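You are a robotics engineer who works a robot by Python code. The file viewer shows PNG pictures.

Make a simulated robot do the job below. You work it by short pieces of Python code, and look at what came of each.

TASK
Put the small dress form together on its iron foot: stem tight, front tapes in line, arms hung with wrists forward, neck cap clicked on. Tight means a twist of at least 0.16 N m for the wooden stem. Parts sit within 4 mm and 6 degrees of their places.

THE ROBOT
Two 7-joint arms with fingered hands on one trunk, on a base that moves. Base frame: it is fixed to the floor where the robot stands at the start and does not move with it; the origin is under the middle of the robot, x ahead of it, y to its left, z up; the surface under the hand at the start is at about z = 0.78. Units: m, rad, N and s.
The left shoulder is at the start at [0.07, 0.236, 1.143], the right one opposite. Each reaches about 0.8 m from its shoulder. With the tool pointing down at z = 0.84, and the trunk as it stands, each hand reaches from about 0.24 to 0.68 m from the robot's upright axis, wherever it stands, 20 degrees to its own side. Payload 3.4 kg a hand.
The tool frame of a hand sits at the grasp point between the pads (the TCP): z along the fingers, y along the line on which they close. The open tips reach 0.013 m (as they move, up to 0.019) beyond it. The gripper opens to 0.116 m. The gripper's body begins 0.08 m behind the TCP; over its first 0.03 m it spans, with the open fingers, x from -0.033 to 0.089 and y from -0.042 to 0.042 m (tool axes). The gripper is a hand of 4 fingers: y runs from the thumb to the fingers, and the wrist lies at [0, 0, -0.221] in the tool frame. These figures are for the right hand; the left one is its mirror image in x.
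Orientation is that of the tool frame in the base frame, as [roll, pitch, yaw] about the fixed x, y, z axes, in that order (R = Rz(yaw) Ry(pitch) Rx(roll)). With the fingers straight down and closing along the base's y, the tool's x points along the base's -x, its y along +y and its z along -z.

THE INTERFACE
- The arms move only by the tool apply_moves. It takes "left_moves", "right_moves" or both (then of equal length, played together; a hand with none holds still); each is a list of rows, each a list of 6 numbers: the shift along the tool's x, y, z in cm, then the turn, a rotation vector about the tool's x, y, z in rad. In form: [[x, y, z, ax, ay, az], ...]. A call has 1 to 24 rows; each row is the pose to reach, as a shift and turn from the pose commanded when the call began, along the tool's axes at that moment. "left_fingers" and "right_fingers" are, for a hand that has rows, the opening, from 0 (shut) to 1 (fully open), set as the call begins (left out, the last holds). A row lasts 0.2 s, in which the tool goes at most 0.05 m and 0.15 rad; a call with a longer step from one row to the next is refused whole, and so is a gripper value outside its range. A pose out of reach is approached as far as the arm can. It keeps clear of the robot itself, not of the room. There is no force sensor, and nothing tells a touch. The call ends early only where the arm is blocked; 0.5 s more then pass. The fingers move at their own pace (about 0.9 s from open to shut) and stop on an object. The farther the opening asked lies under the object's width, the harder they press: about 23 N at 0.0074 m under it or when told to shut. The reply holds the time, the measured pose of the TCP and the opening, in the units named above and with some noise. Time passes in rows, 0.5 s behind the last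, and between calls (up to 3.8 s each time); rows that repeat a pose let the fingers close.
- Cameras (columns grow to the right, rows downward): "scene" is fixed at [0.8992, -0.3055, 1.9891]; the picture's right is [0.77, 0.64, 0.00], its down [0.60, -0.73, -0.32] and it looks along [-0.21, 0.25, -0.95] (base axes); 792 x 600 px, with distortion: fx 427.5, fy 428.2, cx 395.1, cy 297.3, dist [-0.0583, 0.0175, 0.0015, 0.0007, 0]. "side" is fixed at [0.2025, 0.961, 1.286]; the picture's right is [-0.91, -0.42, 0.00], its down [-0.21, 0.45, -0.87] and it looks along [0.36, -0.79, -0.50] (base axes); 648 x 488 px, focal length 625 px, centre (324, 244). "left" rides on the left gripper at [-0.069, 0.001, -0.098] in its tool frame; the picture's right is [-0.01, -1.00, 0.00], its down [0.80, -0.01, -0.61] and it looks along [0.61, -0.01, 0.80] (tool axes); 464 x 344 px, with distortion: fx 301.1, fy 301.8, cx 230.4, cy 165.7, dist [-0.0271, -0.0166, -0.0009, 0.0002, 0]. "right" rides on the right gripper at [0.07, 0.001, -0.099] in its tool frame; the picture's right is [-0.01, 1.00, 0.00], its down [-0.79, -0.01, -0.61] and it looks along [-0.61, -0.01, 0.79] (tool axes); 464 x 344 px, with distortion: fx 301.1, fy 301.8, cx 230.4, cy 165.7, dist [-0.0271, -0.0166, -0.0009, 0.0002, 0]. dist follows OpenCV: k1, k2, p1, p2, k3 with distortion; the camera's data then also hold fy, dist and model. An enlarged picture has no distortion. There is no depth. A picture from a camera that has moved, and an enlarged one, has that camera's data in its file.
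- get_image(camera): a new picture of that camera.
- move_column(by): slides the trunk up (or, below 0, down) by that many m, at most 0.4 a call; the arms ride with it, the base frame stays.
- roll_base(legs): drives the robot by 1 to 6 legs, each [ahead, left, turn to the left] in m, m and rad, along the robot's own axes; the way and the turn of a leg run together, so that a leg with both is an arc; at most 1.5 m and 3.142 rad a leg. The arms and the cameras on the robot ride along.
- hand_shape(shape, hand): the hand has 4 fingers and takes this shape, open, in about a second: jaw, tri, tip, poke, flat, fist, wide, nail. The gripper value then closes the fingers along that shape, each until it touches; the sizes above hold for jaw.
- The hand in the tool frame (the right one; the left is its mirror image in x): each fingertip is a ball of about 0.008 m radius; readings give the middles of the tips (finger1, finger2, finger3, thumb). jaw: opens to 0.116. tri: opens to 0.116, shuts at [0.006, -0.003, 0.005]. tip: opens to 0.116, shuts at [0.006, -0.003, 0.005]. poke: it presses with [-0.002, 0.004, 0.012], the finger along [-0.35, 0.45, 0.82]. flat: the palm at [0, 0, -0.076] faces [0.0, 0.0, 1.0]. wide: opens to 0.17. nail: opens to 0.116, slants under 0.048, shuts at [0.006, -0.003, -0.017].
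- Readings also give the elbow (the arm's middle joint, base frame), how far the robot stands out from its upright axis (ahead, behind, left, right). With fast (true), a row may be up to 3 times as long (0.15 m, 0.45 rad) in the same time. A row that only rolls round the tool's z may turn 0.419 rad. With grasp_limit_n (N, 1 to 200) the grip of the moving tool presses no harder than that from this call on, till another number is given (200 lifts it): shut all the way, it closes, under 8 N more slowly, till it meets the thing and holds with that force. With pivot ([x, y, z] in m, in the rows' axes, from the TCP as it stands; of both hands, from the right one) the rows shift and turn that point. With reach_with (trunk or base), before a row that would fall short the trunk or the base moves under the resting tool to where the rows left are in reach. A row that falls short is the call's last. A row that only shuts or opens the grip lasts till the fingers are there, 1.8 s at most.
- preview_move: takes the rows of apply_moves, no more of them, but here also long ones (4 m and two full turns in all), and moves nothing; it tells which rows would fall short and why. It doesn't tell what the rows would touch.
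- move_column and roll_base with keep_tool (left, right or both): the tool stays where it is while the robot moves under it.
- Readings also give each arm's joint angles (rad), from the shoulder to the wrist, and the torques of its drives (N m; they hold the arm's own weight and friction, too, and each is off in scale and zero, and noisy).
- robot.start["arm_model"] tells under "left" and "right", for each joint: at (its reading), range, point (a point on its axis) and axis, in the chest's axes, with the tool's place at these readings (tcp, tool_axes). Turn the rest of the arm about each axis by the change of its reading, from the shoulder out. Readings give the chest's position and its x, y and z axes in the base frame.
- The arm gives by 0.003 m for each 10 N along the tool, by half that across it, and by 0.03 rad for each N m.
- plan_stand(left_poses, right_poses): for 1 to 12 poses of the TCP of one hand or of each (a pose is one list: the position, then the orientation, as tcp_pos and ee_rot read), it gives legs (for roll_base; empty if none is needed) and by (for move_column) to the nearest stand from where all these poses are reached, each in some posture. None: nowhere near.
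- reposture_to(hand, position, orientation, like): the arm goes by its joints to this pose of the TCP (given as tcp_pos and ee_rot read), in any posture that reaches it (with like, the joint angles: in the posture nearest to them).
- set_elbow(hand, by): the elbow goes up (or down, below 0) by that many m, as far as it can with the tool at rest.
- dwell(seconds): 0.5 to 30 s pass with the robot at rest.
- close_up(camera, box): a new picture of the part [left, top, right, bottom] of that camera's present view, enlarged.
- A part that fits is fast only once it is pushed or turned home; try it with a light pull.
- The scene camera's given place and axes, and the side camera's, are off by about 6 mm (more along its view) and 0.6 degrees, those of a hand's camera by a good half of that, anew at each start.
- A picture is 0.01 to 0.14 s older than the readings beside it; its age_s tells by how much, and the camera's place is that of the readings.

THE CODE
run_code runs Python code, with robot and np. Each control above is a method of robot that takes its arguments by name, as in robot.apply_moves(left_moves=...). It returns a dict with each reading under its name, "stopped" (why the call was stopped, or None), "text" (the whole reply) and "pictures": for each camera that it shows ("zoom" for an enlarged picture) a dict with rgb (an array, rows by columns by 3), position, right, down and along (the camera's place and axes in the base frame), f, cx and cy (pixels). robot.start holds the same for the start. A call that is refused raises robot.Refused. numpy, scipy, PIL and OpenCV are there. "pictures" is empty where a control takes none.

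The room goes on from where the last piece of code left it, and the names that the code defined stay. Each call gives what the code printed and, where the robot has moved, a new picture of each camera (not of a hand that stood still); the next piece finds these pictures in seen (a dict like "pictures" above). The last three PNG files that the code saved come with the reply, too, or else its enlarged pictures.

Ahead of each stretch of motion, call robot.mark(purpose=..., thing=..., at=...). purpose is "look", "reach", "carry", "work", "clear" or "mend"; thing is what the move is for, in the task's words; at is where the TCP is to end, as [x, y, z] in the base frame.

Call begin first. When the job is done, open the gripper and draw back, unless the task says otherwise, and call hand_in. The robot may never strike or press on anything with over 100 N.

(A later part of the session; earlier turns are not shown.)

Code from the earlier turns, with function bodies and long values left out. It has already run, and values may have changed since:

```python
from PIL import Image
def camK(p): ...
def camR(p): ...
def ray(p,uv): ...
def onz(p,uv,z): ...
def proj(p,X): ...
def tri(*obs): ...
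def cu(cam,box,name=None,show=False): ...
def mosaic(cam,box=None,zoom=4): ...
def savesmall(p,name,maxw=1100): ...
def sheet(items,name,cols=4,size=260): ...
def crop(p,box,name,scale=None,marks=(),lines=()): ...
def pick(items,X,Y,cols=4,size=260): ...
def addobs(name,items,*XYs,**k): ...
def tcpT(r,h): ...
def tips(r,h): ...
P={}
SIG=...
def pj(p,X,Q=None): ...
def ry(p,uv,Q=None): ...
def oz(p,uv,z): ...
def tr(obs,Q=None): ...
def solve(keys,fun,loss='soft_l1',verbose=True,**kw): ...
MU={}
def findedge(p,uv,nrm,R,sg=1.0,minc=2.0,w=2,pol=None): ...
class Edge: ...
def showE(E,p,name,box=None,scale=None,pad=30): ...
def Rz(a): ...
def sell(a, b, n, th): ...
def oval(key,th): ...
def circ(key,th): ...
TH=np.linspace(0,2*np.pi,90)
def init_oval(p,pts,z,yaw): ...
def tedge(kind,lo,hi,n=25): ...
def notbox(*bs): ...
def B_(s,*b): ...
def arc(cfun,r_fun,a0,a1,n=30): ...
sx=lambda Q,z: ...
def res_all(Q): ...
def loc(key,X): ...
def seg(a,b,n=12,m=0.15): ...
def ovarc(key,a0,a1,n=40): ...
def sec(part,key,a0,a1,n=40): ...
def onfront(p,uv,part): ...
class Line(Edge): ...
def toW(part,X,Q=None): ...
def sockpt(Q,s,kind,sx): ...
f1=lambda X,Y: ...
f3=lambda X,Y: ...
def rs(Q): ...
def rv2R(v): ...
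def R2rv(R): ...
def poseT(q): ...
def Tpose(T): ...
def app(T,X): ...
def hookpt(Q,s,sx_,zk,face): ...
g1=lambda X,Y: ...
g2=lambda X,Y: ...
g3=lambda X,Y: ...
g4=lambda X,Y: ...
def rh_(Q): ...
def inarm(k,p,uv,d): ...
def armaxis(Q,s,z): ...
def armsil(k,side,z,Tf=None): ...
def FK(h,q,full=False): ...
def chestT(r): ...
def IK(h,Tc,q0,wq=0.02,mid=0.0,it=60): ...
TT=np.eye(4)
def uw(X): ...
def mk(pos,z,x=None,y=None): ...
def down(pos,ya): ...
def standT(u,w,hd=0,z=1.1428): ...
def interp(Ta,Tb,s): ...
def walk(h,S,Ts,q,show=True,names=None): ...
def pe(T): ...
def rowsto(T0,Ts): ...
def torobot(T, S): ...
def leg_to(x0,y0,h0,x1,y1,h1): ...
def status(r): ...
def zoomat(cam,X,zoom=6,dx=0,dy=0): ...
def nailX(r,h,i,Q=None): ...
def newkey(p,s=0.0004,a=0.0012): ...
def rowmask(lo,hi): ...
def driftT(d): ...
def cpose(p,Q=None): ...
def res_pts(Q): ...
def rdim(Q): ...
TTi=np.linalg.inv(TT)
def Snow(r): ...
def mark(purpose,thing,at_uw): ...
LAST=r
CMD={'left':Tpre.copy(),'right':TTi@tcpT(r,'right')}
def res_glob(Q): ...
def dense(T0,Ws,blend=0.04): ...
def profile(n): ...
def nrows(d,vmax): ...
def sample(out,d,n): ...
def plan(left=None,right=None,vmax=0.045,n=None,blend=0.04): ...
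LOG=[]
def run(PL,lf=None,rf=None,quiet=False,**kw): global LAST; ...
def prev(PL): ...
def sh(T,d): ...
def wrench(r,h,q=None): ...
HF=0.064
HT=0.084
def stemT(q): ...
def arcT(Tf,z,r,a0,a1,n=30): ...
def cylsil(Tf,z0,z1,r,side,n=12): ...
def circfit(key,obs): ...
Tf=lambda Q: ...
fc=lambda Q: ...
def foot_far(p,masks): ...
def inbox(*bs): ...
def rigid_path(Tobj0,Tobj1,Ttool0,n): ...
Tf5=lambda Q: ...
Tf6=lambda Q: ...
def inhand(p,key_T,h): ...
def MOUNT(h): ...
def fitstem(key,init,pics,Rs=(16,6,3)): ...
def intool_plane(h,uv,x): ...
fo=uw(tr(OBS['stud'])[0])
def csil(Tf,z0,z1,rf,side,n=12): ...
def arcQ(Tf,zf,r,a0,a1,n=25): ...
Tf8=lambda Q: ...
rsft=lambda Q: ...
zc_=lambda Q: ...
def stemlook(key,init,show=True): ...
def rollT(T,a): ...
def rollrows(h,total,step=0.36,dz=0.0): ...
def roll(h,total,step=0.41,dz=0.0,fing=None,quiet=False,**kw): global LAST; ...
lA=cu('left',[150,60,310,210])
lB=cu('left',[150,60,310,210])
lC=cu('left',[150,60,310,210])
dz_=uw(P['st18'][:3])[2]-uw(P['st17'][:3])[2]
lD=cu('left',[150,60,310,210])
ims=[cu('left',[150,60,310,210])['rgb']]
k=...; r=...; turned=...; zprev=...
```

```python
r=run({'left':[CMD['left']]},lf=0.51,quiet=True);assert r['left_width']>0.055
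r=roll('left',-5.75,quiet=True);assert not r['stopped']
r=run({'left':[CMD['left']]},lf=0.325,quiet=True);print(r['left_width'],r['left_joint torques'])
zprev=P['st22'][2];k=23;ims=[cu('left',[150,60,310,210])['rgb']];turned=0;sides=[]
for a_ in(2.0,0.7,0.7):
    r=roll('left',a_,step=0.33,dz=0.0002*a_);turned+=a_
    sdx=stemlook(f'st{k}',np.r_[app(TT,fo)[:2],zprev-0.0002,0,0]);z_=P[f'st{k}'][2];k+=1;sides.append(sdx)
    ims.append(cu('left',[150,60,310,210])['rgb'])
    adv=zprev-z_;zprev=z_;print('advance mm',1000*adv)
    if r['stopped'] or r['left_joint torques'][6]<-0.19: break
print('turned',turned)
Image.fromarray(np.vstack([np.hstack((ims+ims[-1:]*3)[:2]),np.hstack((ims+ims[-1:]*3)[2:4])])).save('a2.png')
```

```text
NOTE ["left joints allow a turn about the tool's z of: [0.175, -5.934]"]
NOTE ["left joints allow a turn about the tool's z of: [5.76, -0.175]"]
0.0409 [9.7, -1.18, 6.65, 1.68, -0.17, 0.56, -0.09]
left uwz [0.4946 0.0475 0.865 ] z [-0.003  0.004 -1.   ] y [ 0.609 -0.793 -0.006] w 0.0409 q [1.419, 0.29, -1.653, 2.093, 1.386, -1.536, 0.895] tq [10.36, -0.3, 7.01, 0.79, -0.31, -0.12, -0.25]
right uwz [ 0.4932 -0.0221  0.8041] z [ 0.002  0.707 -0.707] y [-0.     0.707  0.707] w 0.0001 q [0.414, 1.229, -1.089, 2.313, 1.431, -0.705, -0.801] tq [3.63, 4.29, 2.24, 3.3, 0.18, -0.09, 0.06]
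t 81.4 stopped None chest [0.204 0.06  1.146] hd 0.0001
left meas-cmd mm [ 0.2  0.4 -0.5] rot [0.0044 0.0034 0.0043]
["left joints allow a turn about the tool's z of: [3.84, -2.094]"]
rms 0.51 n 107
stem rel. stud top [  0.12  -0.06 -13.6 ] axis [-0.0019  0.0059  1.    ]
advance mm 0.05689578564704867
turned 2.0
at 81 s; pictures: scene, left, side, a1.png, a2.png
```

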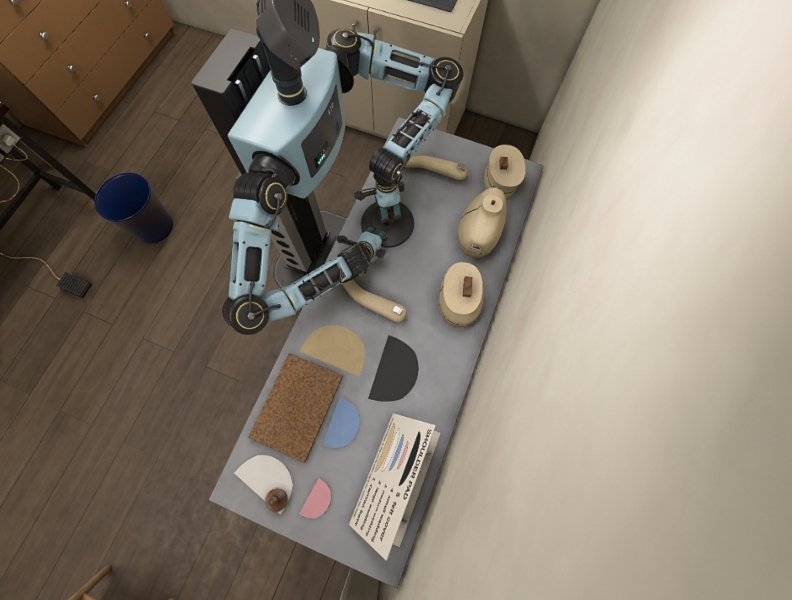

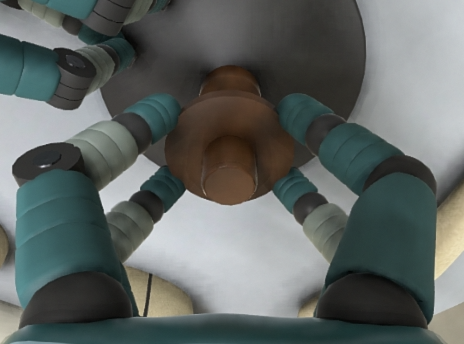

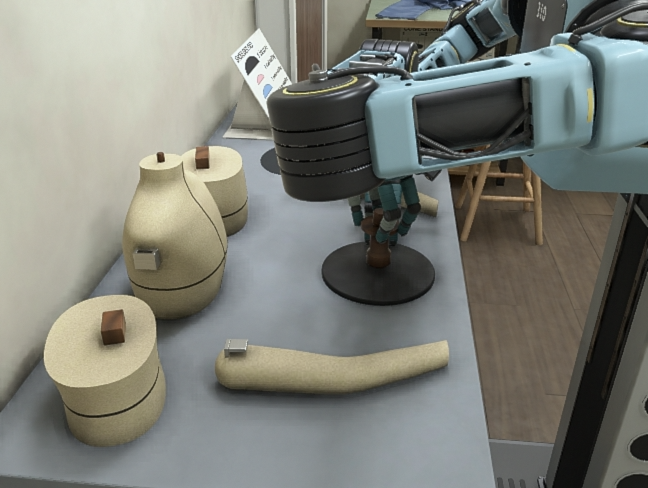

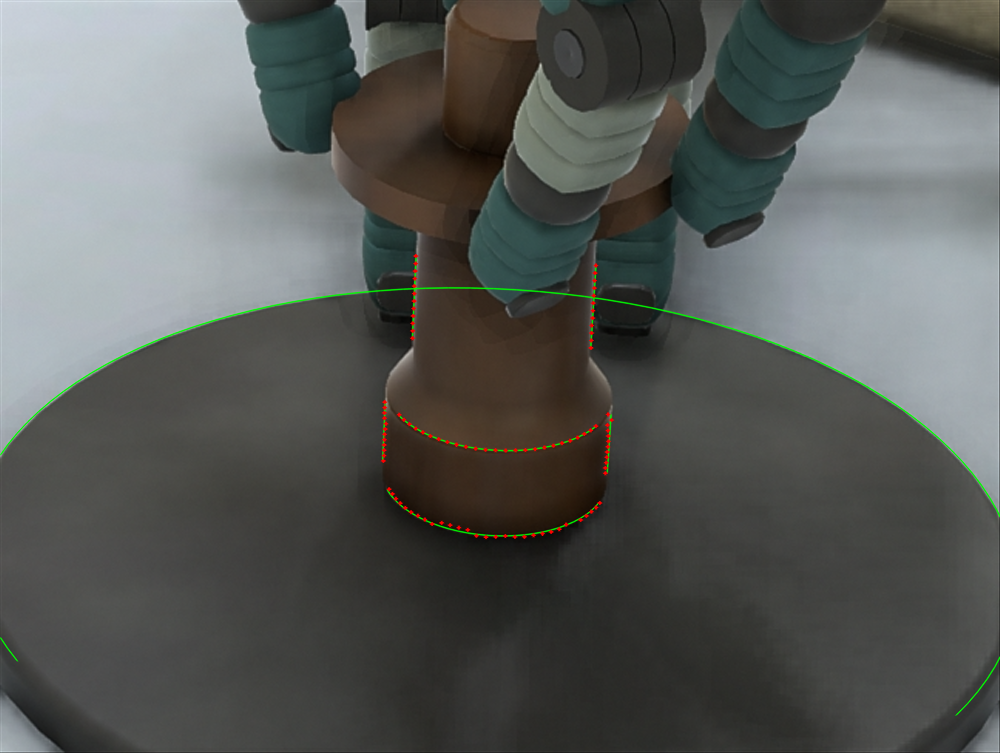

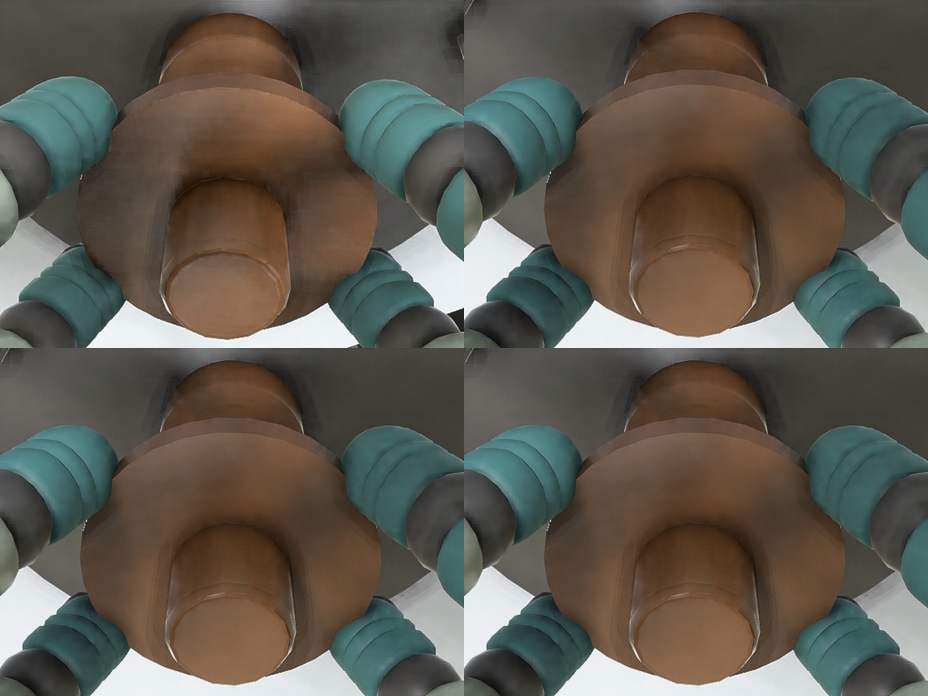

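```python
lA=cu('left',[180,110,280,210]);sA=cu('side',[325,190,433,271])
r=roll('left',0.35,step=0.2)
lB=cu('left',[180,110,280,210]);sB=cu('side',[325,190,433,271])
sdx=stemlook('st24',np.r_[app(TT,fo)[:2],zprev-0.0002,0,0],show=False)
Image.fromarray(np.hstack([lA['rgb'],lB['rgb']])).save('a1.png');Image.fromarray(np.hstack([sA['rgb'],sB['rgb']])).save('a2.png')
```

```text
left uwz [0.4934 0.0473 0.865 ] z [-0.005  0.003 -1.   ] y [ 0.306 -0.952 -0.005] w 0.0403 q [1.433, 0.288, -1.663, 2.089, 1.396, -1.524, 0.552] tq [11.54, -0.39, 6.97, -0.43, -1.07, -0.14, -0.54]
right uwz [ 0.4931 -0.022   0.8041] z [ 0.002  0.707 -0.707] y [-0.     0.707  0.707] w 0.0001 q [0.414, 1.229, -1.089, 2.311, 1.431, -0.705, -0.803] tq [3.6, 4.11, 2.21, 3.55, 0.33, -0.14, 0.05]
t 82.7 stopped None chest [0.203 0.06  1.144] hd 0.0001
left meas-cmd mm [-0.9  0.1 -0.5] rot [0.0032 0.0052 0.0102]
["left joints allow a turn about the tool's z of: [3.491, -2.443]"]
rms 0.56 n 106
stem rel. stud top [  0.14  -0.05 -13.61] axis [-0.0016  0.0056  1.    ]
at 83 s; pictures: scene, left, side, a1.png, a2.png
```

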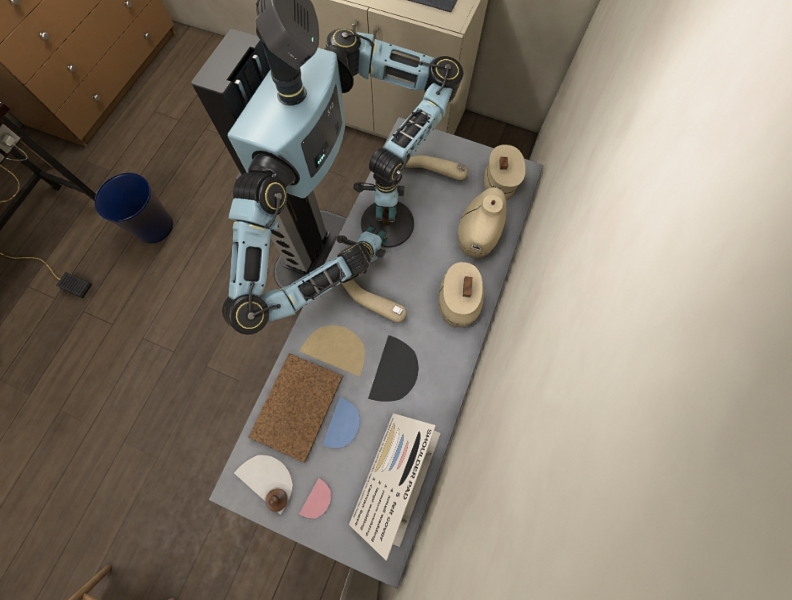

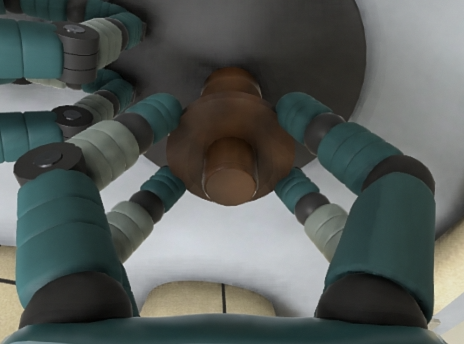

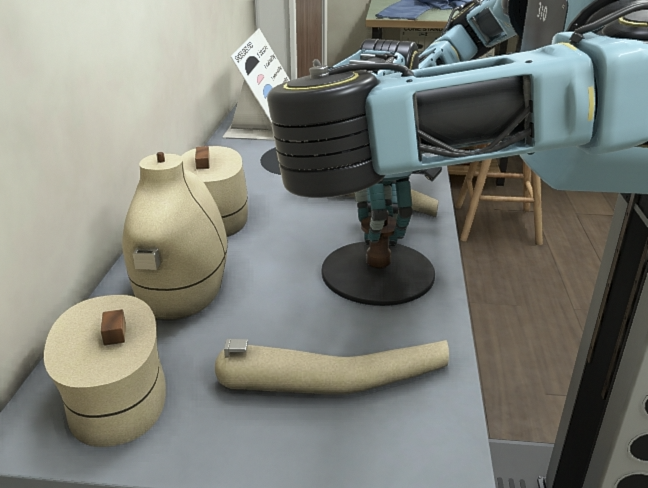

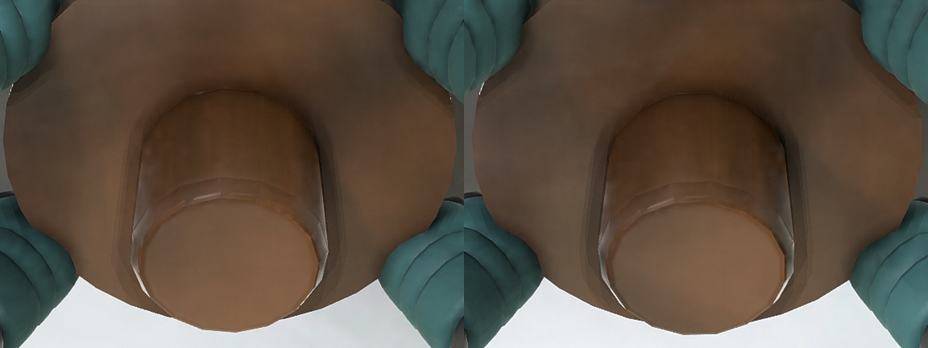

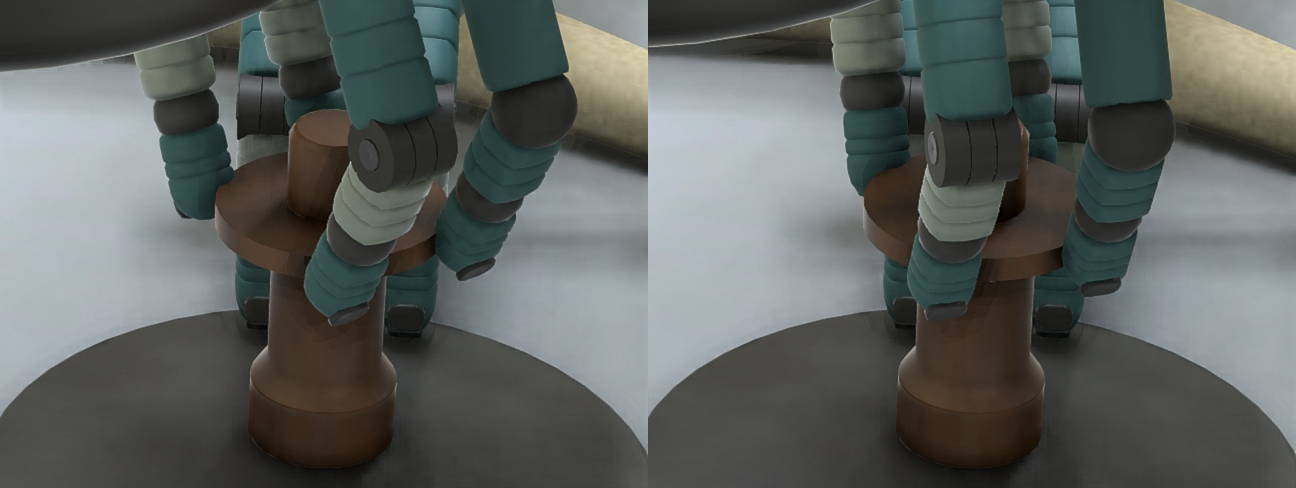

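```python
mark("clear","wooden stem",CMD['left'][:3,3]+[0,0,0.13])
r=run({'left':[CMD['left']]},lf=0.55,quiet=True);assert r['left_width']>0.058
def column(by,**kw):
    global LAST
    z0=np.mean([LAST[h+'_tcp_pos'][2]-CMD[h][2,3] for h in CMD])
    r=robot.move_column(by=by,**kw);LAST=r;LOG.append({k:v for k,v in r.items() if k!='pictures'})
    for h in CMD:
        if kw.get('keep_tool') not in(h,'both'): CMD[h][2,3]+=by
        Tm=TTi@tcpT(r,h);print(h,'meas-cmd mm',np.round(1000*(Tm[:3,3]-CMD[h][:3,3]),1),'rot',np.round(R2rv(Tm[:3,:3]@CMD[h][:3,:3].T),4))
    status(r);return r
r=column(0.13)
def partT(key,Q=None):
    q=(Q or P)[key];T=np.eye(4);T[:3,:3]=Rz(q[3]);T[:3,3]=q[:3];return T
Thip=TTi@partT('hipT');ten=app(Thip,[-0.0112,0,0]);yh=np.arctan2(-Thip[1,0],-Thip[0,0]);print(ten,yh)
Twai=TTi@partT('waiT');yw=np.arctan2(Twai[1,0],Twai[0,0]);print(Twai[:3,3],yw)
Tgh=down(ten+[0,0,0.0185],yh)
Tpark=down([0.745,0.335,0.985],yw)
S=Snow(r)
walk('right',S,[sh(Tgh,[0,0,.05]),Tgh,down([.5055,.047,1.02],0),down([.5055,.047,.98],0)],np.array(r['right_joint angles']))
walk('left',S,[Tpark,down(Twai[:3,3]+[0,0,-0.03],yw)],np.array(r['left_joint angles']));
```

```text
NOTE ["left joints allow a turn about the tool's z of: [3.491, -2.443]"]
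left meas-cmd mm [ 0.2 -0.5 -0.9] rot [ 0.0028  0.003  -0.0007]
right meas-cmd mm [-1.4 -1.   0.2] rot [ 0.0002 -0.     -0.0014]
left uwz [0.4945 0.0466 0.9946] z [-0.003  0.003 -1.   ] y [ 0.296 -0.955 -0.004] w 0.0635 q [1.454, 0.286, -1.669, 2.093, 1.41, -1.513, 0.545] tq [9.18, -0.9, 5.89, 1.13, -0.04, -0.05, 0.0]
right uwz [ 0.4921 -0.0207  0.932 ] z [ 0.001  0.707 -0.707] y [0.001 0.707 0.707] w 0.0001 q [0.415, 1.23, -1.091, 2.318, 1.429, -0.705, -0.796] tq [5.73, 4.42, 3.72, 4.32, 0.33, 0.41, 0.07]
t 86.2 stopped None chest [0.204 0.06  1.272] hd 0.0001
[ 0.7967 -0.1069  0.8783] 0.2576670502472812
[0.7844 0.3409 0.8631] 0.347243802263277
0 [ 1.15  0.34 -1.1   0.97  1.07 -1.59  0.28] err 0.0000 0.000 worst 0.000 elbow [ 0.52 -0.24  1.17]
1 [ 1.1   0.29 -1.13  0.85  1.04 -1.48  0.23] err 0.0000 0.000 worst 0.000 elbow [ 0.52 -0.23  1.16]
2 [ 1.36  0.4  -1.51  2.16  1.4  -1.66  1.75] err 0.0000 0.000 worst 0.000 elbow [ 0.53 -0.26  1.22]
3 [ 1.31  0.41 -1.6   2.14  1.3  -1.59  1.73] err 0.0000 0.000 worst 0.000 elbow [ 0.53 -0.26  1.2 ]
0 [ 1.44  0.82 -1.59  1.4   1.51 -1.45  0.93] err 0.0000 0.000 worst 0.000 elbow [0.48 0.48 1.25]
1 [ 1.19  0.47 -1.62  0.75  1.5  -1.17  0.65] err 0.0000 0.000 worst 0.000 elbow [0.51 0.4  1.18]
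at 86 s; pictures: scene, right, left, side
```

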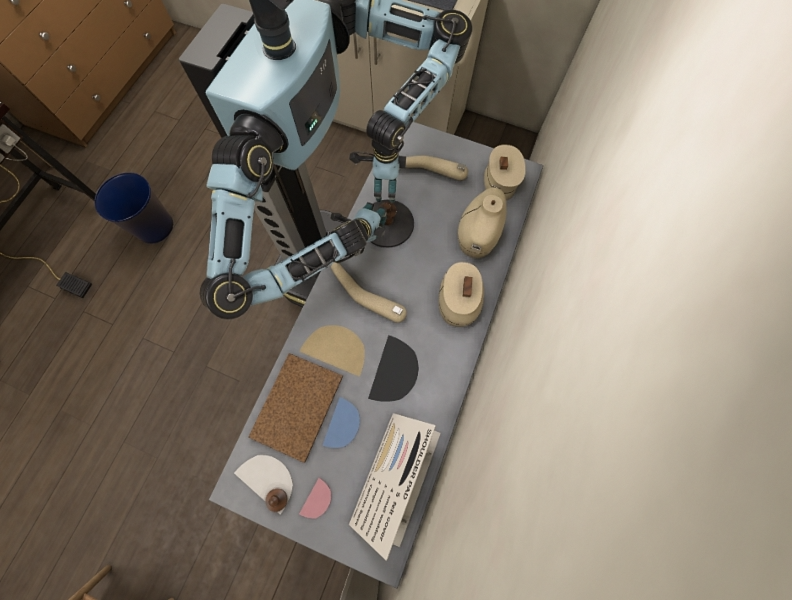

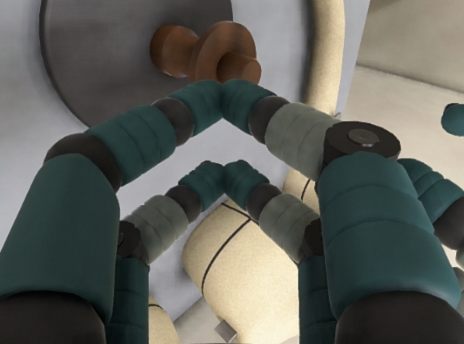

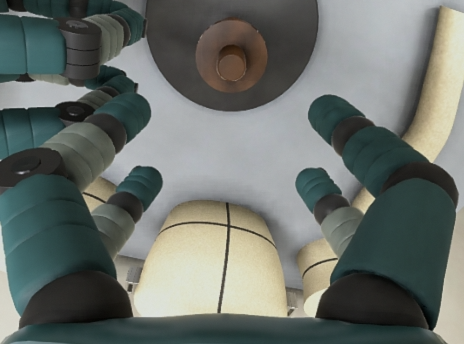

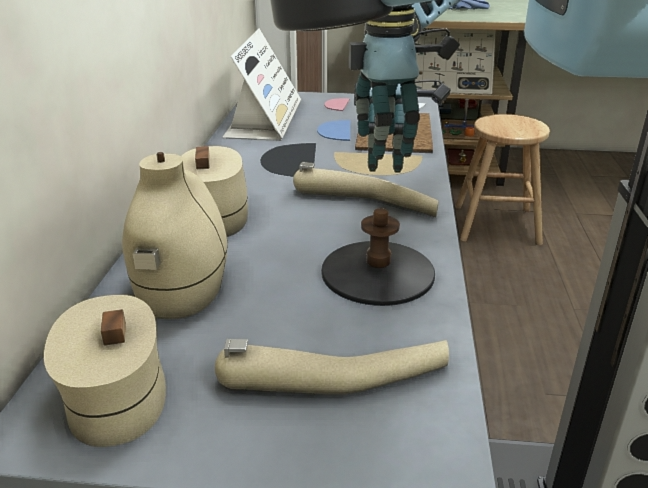

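```python
sdS=stemlook('stF',np.r_[app(TT,fo)[:2],P['st24'][2],0,0],show=False)
PL=plan(left=[Tpark],right=[sh(Tgh,[-0.02,0.005,0.055]),sh(Tgh,[0,0,0.03])]);print(len(PL['left']));prev(PL)
mark("reach","hip part",Tgh[:3,3])
r=run(PL,rf=0.42);R14=r
rr14=mosaic('right',[60,0,400,260],3);newkey(rr14,0.0006,0.0015)
def tenon_edges(Tf,x0,hx,hy,H=0.02):
    out={}
    for nm,a,b_ in(('f',(hx,-hy),(hx,hy)),('b',(-hx,-hy),(-hx,hy)),('l',(-hx,hy),(hx,hy)),('r',(-hx,-hy),(hx,-hy))):
        out[nm]=(lambda a,b_:(lambda Q,p:app(Tf(Q),seg([x0+a[0],a[1],H],[x0+b_[0],b_[1],H]))))(a,b_)
    return out
E14=[Edge(rr14,oval('hipT',TH),sig=2.5)]
TE=tenon_edges(lambda Q:partT('hipT',Q),-0.0112,0.011,0.027)
crop(rr14,[0,0,rr14['rgb'].shape[1],rr14['rgb'].shape[0]],'a1',lines=[pj(rr14,f(P,rr14)) for f in [E14[0].fn]+list(TE.values())],marks=[pj(rr14,tips(r,'right'))]);
```

```text
rms 0.82 n 107
stem rel. stud top [  0.14  -0.18 -13.62] axis [-0.0024  0.0027  1.    ]
15
every row is in reach
left fingertips at the last pose, as now bent (base frame): [[0.648, 0.559, 0.981], [0.625, 0.589, 0.981], [0.562, 0.539, 0.98], [0.585, 0.509, 0.981]]
right fingertips at the last pose, as now bent (base frame): [[0.784, 0.162, 0.923], [0.803, 0.13, 0.923], [0.795, 0.124, 0.924], [0.774, 0.156, 0.924]]
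NOTE ["left joints allow a turn about the tool's z of: [3.84, -2.094]", "right joints allow a turn about the tool's z of: [2.793, -3.316]"]
left uwz [0.7448 0.3352 0.9834] z [ 0.003 -0.002 -1.   ] y [0.94  0.342 0.002] w 0.0634 q [1.44, 0.827, -1.581, 1.422, 1.496, -1.445, 0.944] tq [12.53, 0.16, 6.26, 0.44, -0.01, -0.1, 0.01]
right uwz [ 0.7951 -0.1056  0.9292] z [ 0.001 -0.003 -1.   ] y [0.968 0.252 0.001] w 0.0484 q [1.11, 0.339, -1.087, 0.981, 1.033, -1.569, 0.281] tq [14.77, 0.7, 4.16, 3.43, 0.08, 0.05, 0.01]
t 90.4 stopped None chest [0.206 0.062 1.273] hd 0.0001
left meas-cmd mm [-0.2  0.2 -1.6] rot [-0.0023 -0.0025  0.002 ]
right meas-cmd mm [-1.6  1.3  2.4] rot [-0.0028 -0.0013 -0.0024]
at 90 s; pictures: scene, right, left, side, a1.png
```

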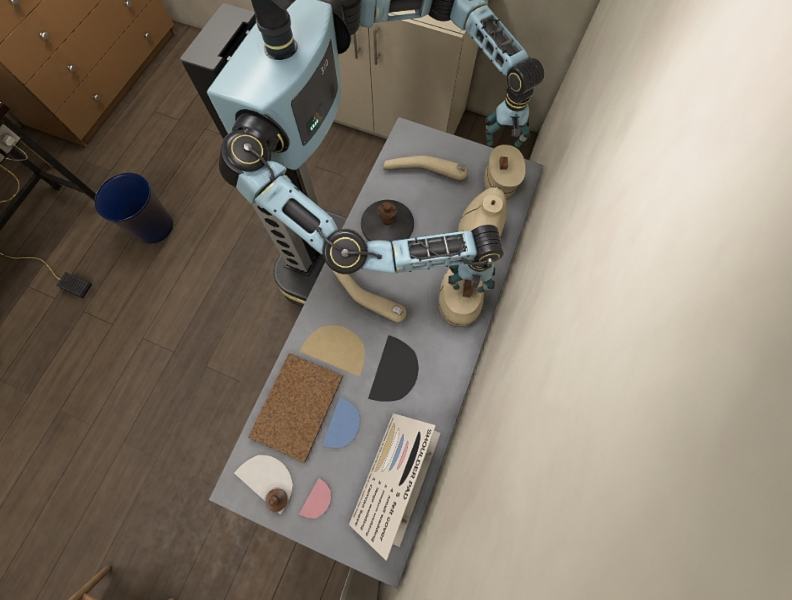

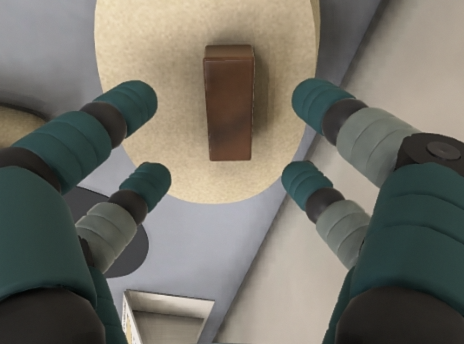

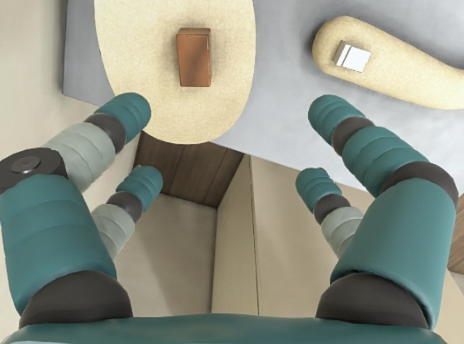

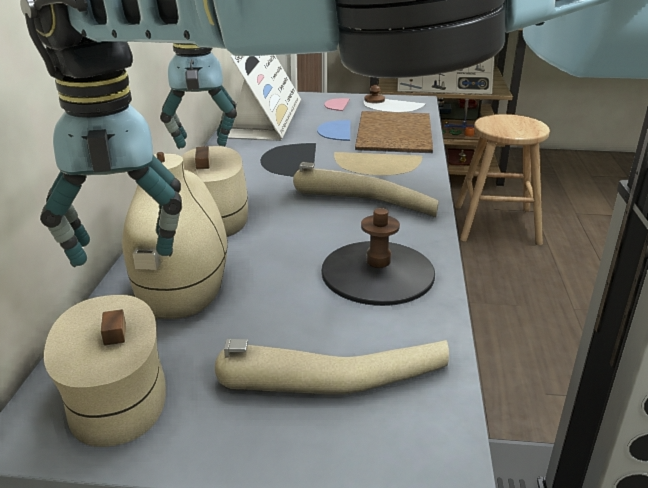

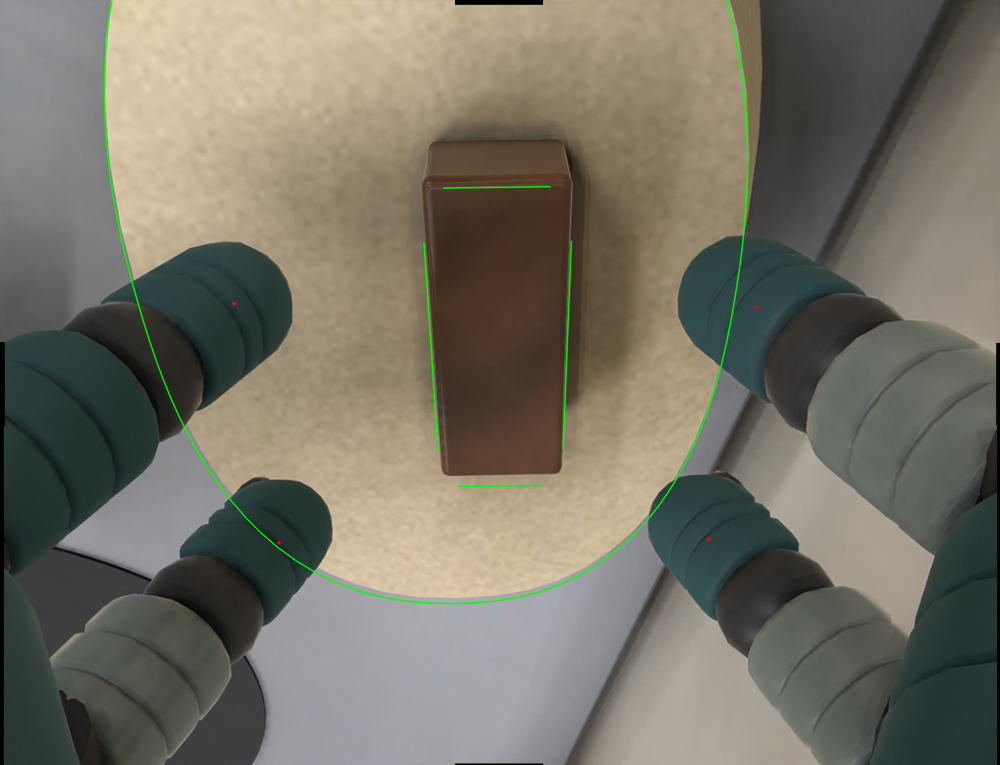

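```python
s_=rr14['rgb'].shape[1]/1000
E14=[Edge(rr14,oval('hipT',TH),mask=inbox(B_(s_,90,10,135,260),B_(s_,345,560,630,620),B_(s_,735,170,760,225),B_(s_,665,390,725,465)),sig=2.0)]
def tenon_base(Tf,x0,hx,hy,side):
    return lambda Q,p:app(Tf(Q),seg([x0-hx,side*hy,0.0005],[x0+hx,side*hy,0.0005]))
SIG[rr14['key']]=[.001]*3+[.002]*3
for R in(12,4):
    for e in E14:e.meas(R)
    SD=solve([rr14['key']],lambda Q:[e.res(Q) for e in E14])
print(P[rr14['key']],SD[rr14['key']])
Th=inhand(rr14,partT('hipT'),'right');print('tenon base centre in tool',app(Th,[-0.0112,0,0]),Th[:3,0])
crop(rr14,[0,0,rr14['rgb'].shape[1],rr14['rgb'].shape[0]],'a1',lines=[pj(rr14,f(P,rr14)) for f in [E14[0].fn,tenon_base(lambda Q:partT('hipT',Q),-0.0112,.011,.027,-1)]+list(TE.values())],marks=[E14[0].m[E14[0].ok]]);
sdh=zoomat('side',tips(R14,'right'),6,dy=12);Image.fromarray(sdh['rgb']).save('a2.png')
crop(sdh,[0,0,648,488],'a2',1.5,marks=[pj(sdh,tips(R14,'right'))]);
```

```text
rms 0.43 n 34
rms 0.35 n 34
[-0.0003  0.0012  0.0004  0.0009 -0.0002  0.0003] [0.0003 0.0004 0.0003 0.002  0.0019 0.002 ]
tenon base centre in tool [ 0.0005 -0.0009  0.051 ] [ 0.0007 -1.     -0.0047]
at 90 s; pictures: a1.png, a2.png
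```

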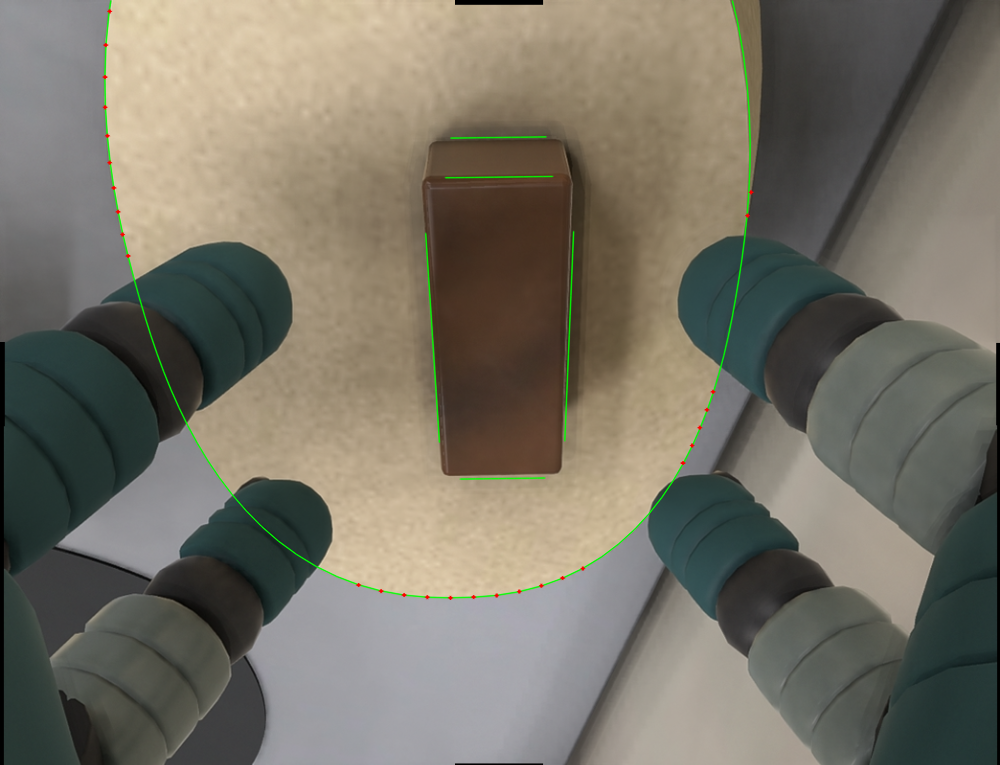

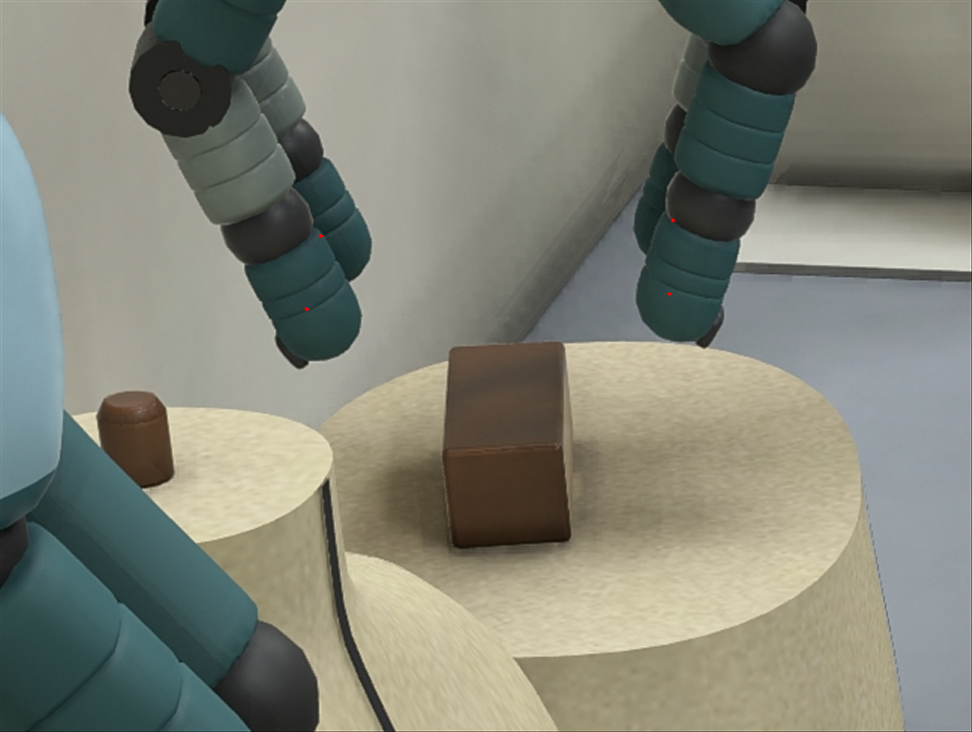

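```python
Tr=CMD['right']
r=run({'right':[sh(Tr,[0,0,-0.032*s]) for s in profile(3)]},quiet=True)
r=run({'right':[CMD['right']]},rf=0.0,grasp_limit_n=200);R15=r;print(r['right_fingertips'])
sdh=zoomat('side',tips(R15,'right'),6,dy=0);crop(sdh,[0,0,648,488],'a2',1.5,marks=[pj(sdh,tips(R15,'right'))]);
```

```text
NOTE ["right joints allow a turn about the tool's z of: [2.967, -3.316]"]
NOTE ["right joints allow a turn about the tool's z of: [2.967, -3.316]"]
left uwz [0.7451 0.3349 0.9832] z [ 0.005 -0.001 -1.   ] y [0.941 0.339 0.005] w 0.0634 q [1.44, 0.827, -1.581, 1.424, 1.496, -1.445, 0.946] tq [12.86, 1.04, 6.2, 0.57, -0.02, -0.08, 0.01]
right uwz [ 0.7944 -0.1066  0.8949] z [ 0.001 -0.003 -1.   ] y [0.968 0.252 0.001] w 0.0188 q [1.072, 0.307, -1.098, 0.904, 1.011, -1.497, 0.25] tq [15.02, 0.84, 4.18, 3.85, 0.05, 0.02, 0.06]
t 94.1 stopped None chest [0.208 0.063 1.272] hd 0.0001
right meas-cmd mm [-2.3  0.3  0.1] rot [-0.0028 -0.0013 -0.0024]
[[0.0192, 0.0172, 0.0037], [-0.019, 0.0162, 0.0043], [-0.0195, -0.0154, 0.0042], [0.0183, -0.0151, 0.0039]]
at 94 s; pictures: scene, right, side, a2.png
```

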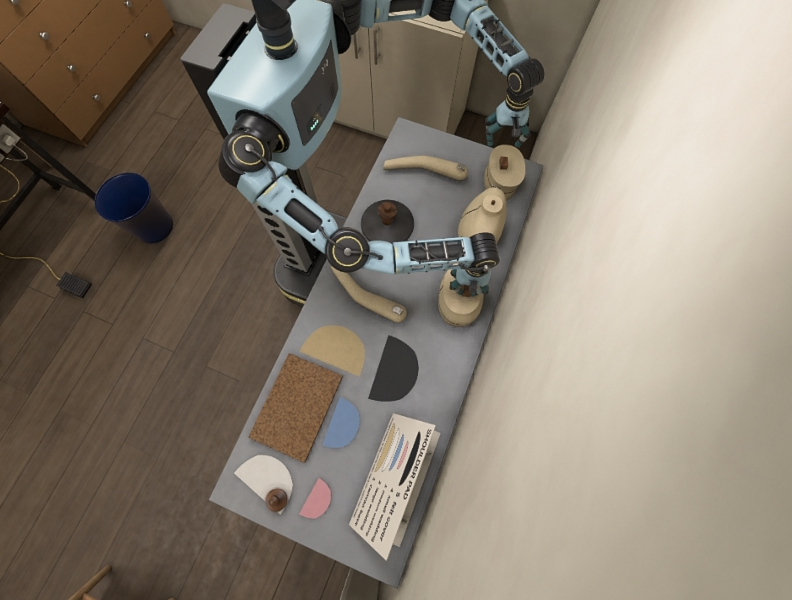

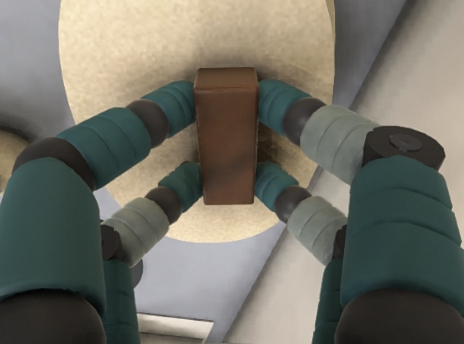

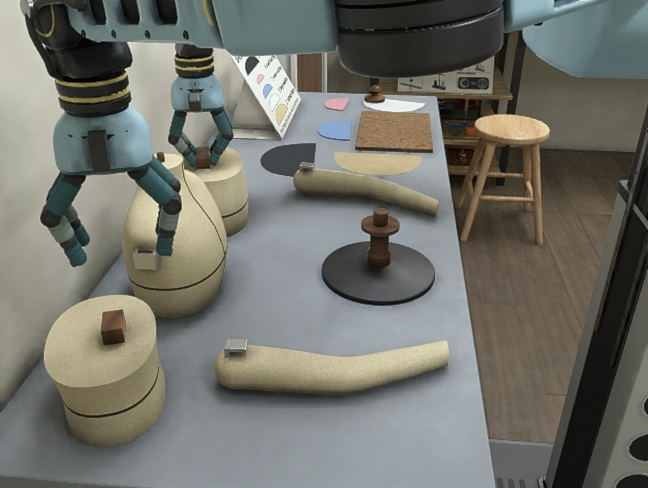

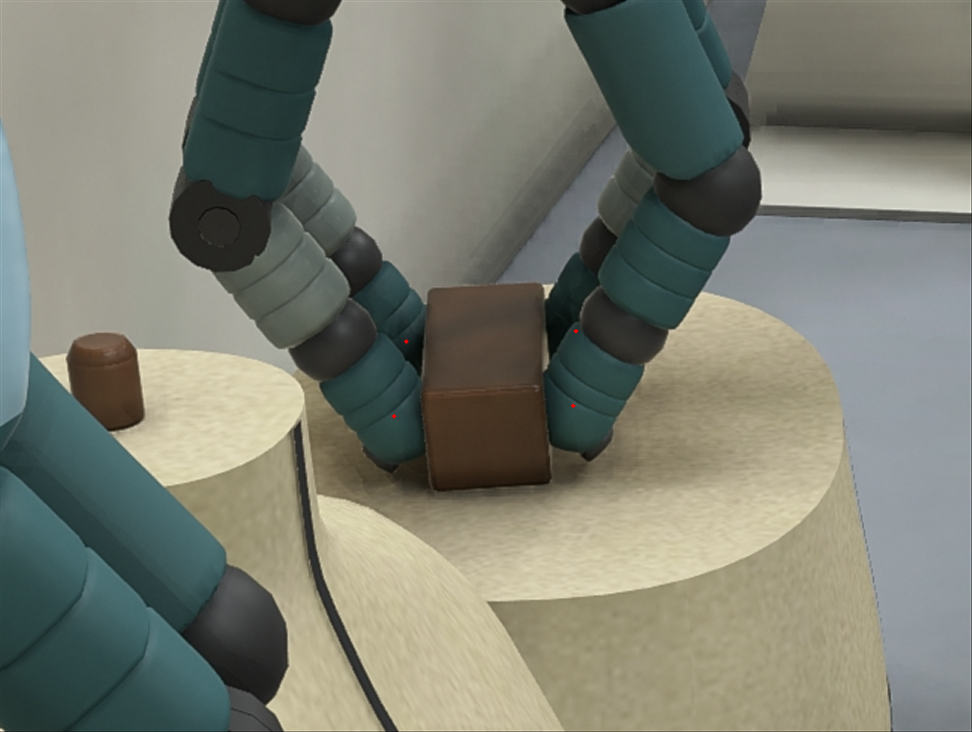

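```python
ZS=P['stF'][2];zfl=ZS+HF;print('flange top',zfl,'peg top',ZS+HT)
AX=uw(P['stF'][:3])[:2];print(AX,fo)
AX=fo[:2].copy()
def formT(z,xoff=0.0,yaw=np.pi):
    T=np.eye(4);T[:3,:3]=Rz(yaw);T[:3,3]=np.r_[AX,z]+Rz(yaw)@[xoff,0,0];return T
Ghip=np.linalg.inv(Thip)@CMD['right']
Thov=formT(zfl+0.1+0.020+0.014,-0.0008)@Ghip
Tr=CMD['right'];w1=sh(Tr,[-0.01,-0.003,0.10]);w2=interp(Tr,Thov,0.5);w2[:3,3]=[0.62,-0.06,Thov[2,3]+0.012]
PL=plan(right=[w1,w2,sh(Thov,[0,0,0.006]),Thov],vmax=0.04,blend=0.06);print(len(PL['right']));prev(PL)
print(np.round([T[:3,3] for T in PL['right']],3).tolist())
mark("carry","hip part",Thov[:3,3]-[0,0,0.034])
r=run(PL);R16=r
```

```text
flange top 0.8627474446778687 peg top 0.8827474446778687
[0.4936 0.0472] [0.4935 0.0473 0.8124]
13
every row is in reach
right fingertips at the last pose, as now bent (base frame): [[0.475, 0.224, 1.01], [0.487, 0.188, 1.01], [0.457, 0.178, 1.01], [0.445, 0.214, 1.01]]
[[0.795, -0.107, 0.909], [0.792, -0.108, 0.94], [0.781, -0.107, 0.977], [0.752, -0.099, 1.0], [0.716, -0.089, 1.008], [0.679, -0.078, 1.014], [0.643, -0.064, 1.02], [0.609, -0.045, 1.023], [0.579, -0.021, 1.023], [0.55, 0.005, 1.022], [0.524, 0.03, 1.02], [0.508, 0.045, 1.019], [0.506, 0.047, 1.013]]
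NOTE ["right joints allow a turn about the tool's z of: [1.396, -4.712]"]
left uwz [0.7452 0.3348 0.9838] z [ 0.005 -0.001 -1.   ] y [0.941 0.339 0.005] w 0.0634 q [1.442, 0.824, -1.58, 1.419, 1.497, -1.447, 0.944] tq [12.29, 1.05, 6.41, 0.32, 0.0, -0.02, -0.04]
right uwz [0.5034 0.0447 1.015 ] z [ 0.002  0.002 -1.   ] y [ 1.    -0.002  0.002] w 0.0189 q [1.272, 0.41, -1.454, 2.185, 1.339, -1.721, 1.747] tq [10.62, -0.76, 5.64, 2.18, 0.07, 0.13, 0.04]
t 97.2 stopped None chest [0.206 0.062 1.271] hd 0.0001
right meas-cmd mm [-2.1 -2.7  1.8] rot [ 0.002  -0.0016 -0.0017]
at 97 s; pictures: scene, right, side
```

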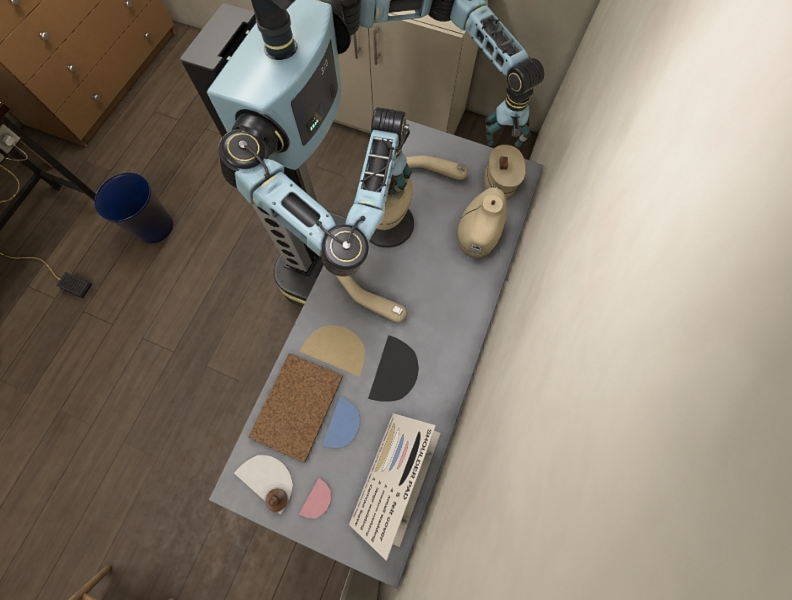

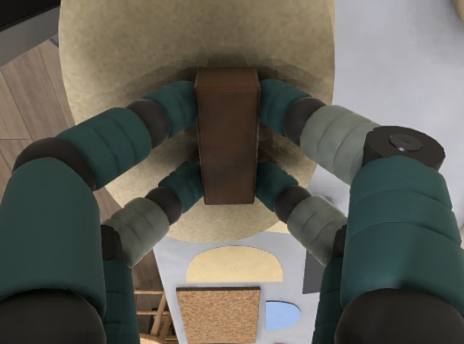

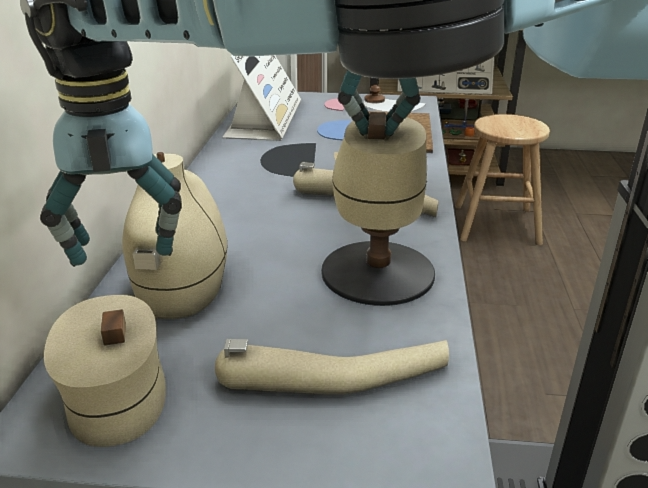

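```python
def secT(Tf,sfun,a0,a1,n=40,rel=True):
    th=np.radians(np.linspace(a0,a1,n))
    def f(Q,p):
        T=Tf(Q);s=sfun(Q) if callable(sfun) else sfun;o=(np.array(p['position'])-T[:3,3])@T[:3,:3];a=np.arctan2(o[1],o[0]) if rel else 0
        return app(T,sell(s[2],s[3],2.3,a+th)+[s[0],0,s[1]])
    return f
def poseQ(key,T0):
    """pose parameters as a small change of T0, in the base frame"""
    P[key]=np.zeros(6);T0=T0.copy()
    def Tf(Q):
        q=Q[key];T=T0.copy();T[:3,:3]=rv2R(q[3:])@T0[:3,:3];T[:3,3]=T0[:3,3]+q[:3];return T
    return Tf
def boxpic(cam,box,zoom=None):
    if zoom is None:
        p=cu(cam,box);p['cam']=cam
    else: p=mosaic(cam,box,zoom)
    if cam in('left','right'): newkey(p,0.0008,0.0015)
    return p
sd16=boxpic('side',[310,100,450,275],5);sc16=boxpic('scene',[325,160,457,260]);rr16=boxpic('right',[40,0,400,330],3)
HT_=[0,0,0.054,0.077]
Tfh=poseQ('hip16',TT@formT(zfl+0.1+0.034+0.001,-0.0008))
def fullshow(EE,p,name): return showE(EE,p,name,box=[0,0,p['rgb'].shape[1],p['rgb'].shape[0]])
EH=[Edge(sd16,secT(Tfh,HT_,0,360,90)),Line(sd16,secT(Tfh,lambda Q:Q['hipR'],-75,75)),Edge(sd16,secT(Tfh,lambda Q:Q['hipB2'],-70,70)),Edge(sc16,secT(Tfh,HT_,0,360,90)),Line(sc16,secT(Tfh,lambda Q:Q['hipR'],-75,75)),Edge(rr16,secT(Tfh,HT_,0,360,120),sig=2.5)]
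P['hipB2']=np.array([-0.002,-0.1,0.058,0.082]);MU['hipB2']=P['hipB2'].copy();SIG['hipB2']=[.01,.0002,.01,.01]
for e in EH:e.meas(12)
fullshow(EH,sd16,'a1');fullshow(EH,sc16,'a2');fullshow(EH,rr16,'a3');
```

```text
at 97 s; pictures: a1.png, a2.png, a3.png
```

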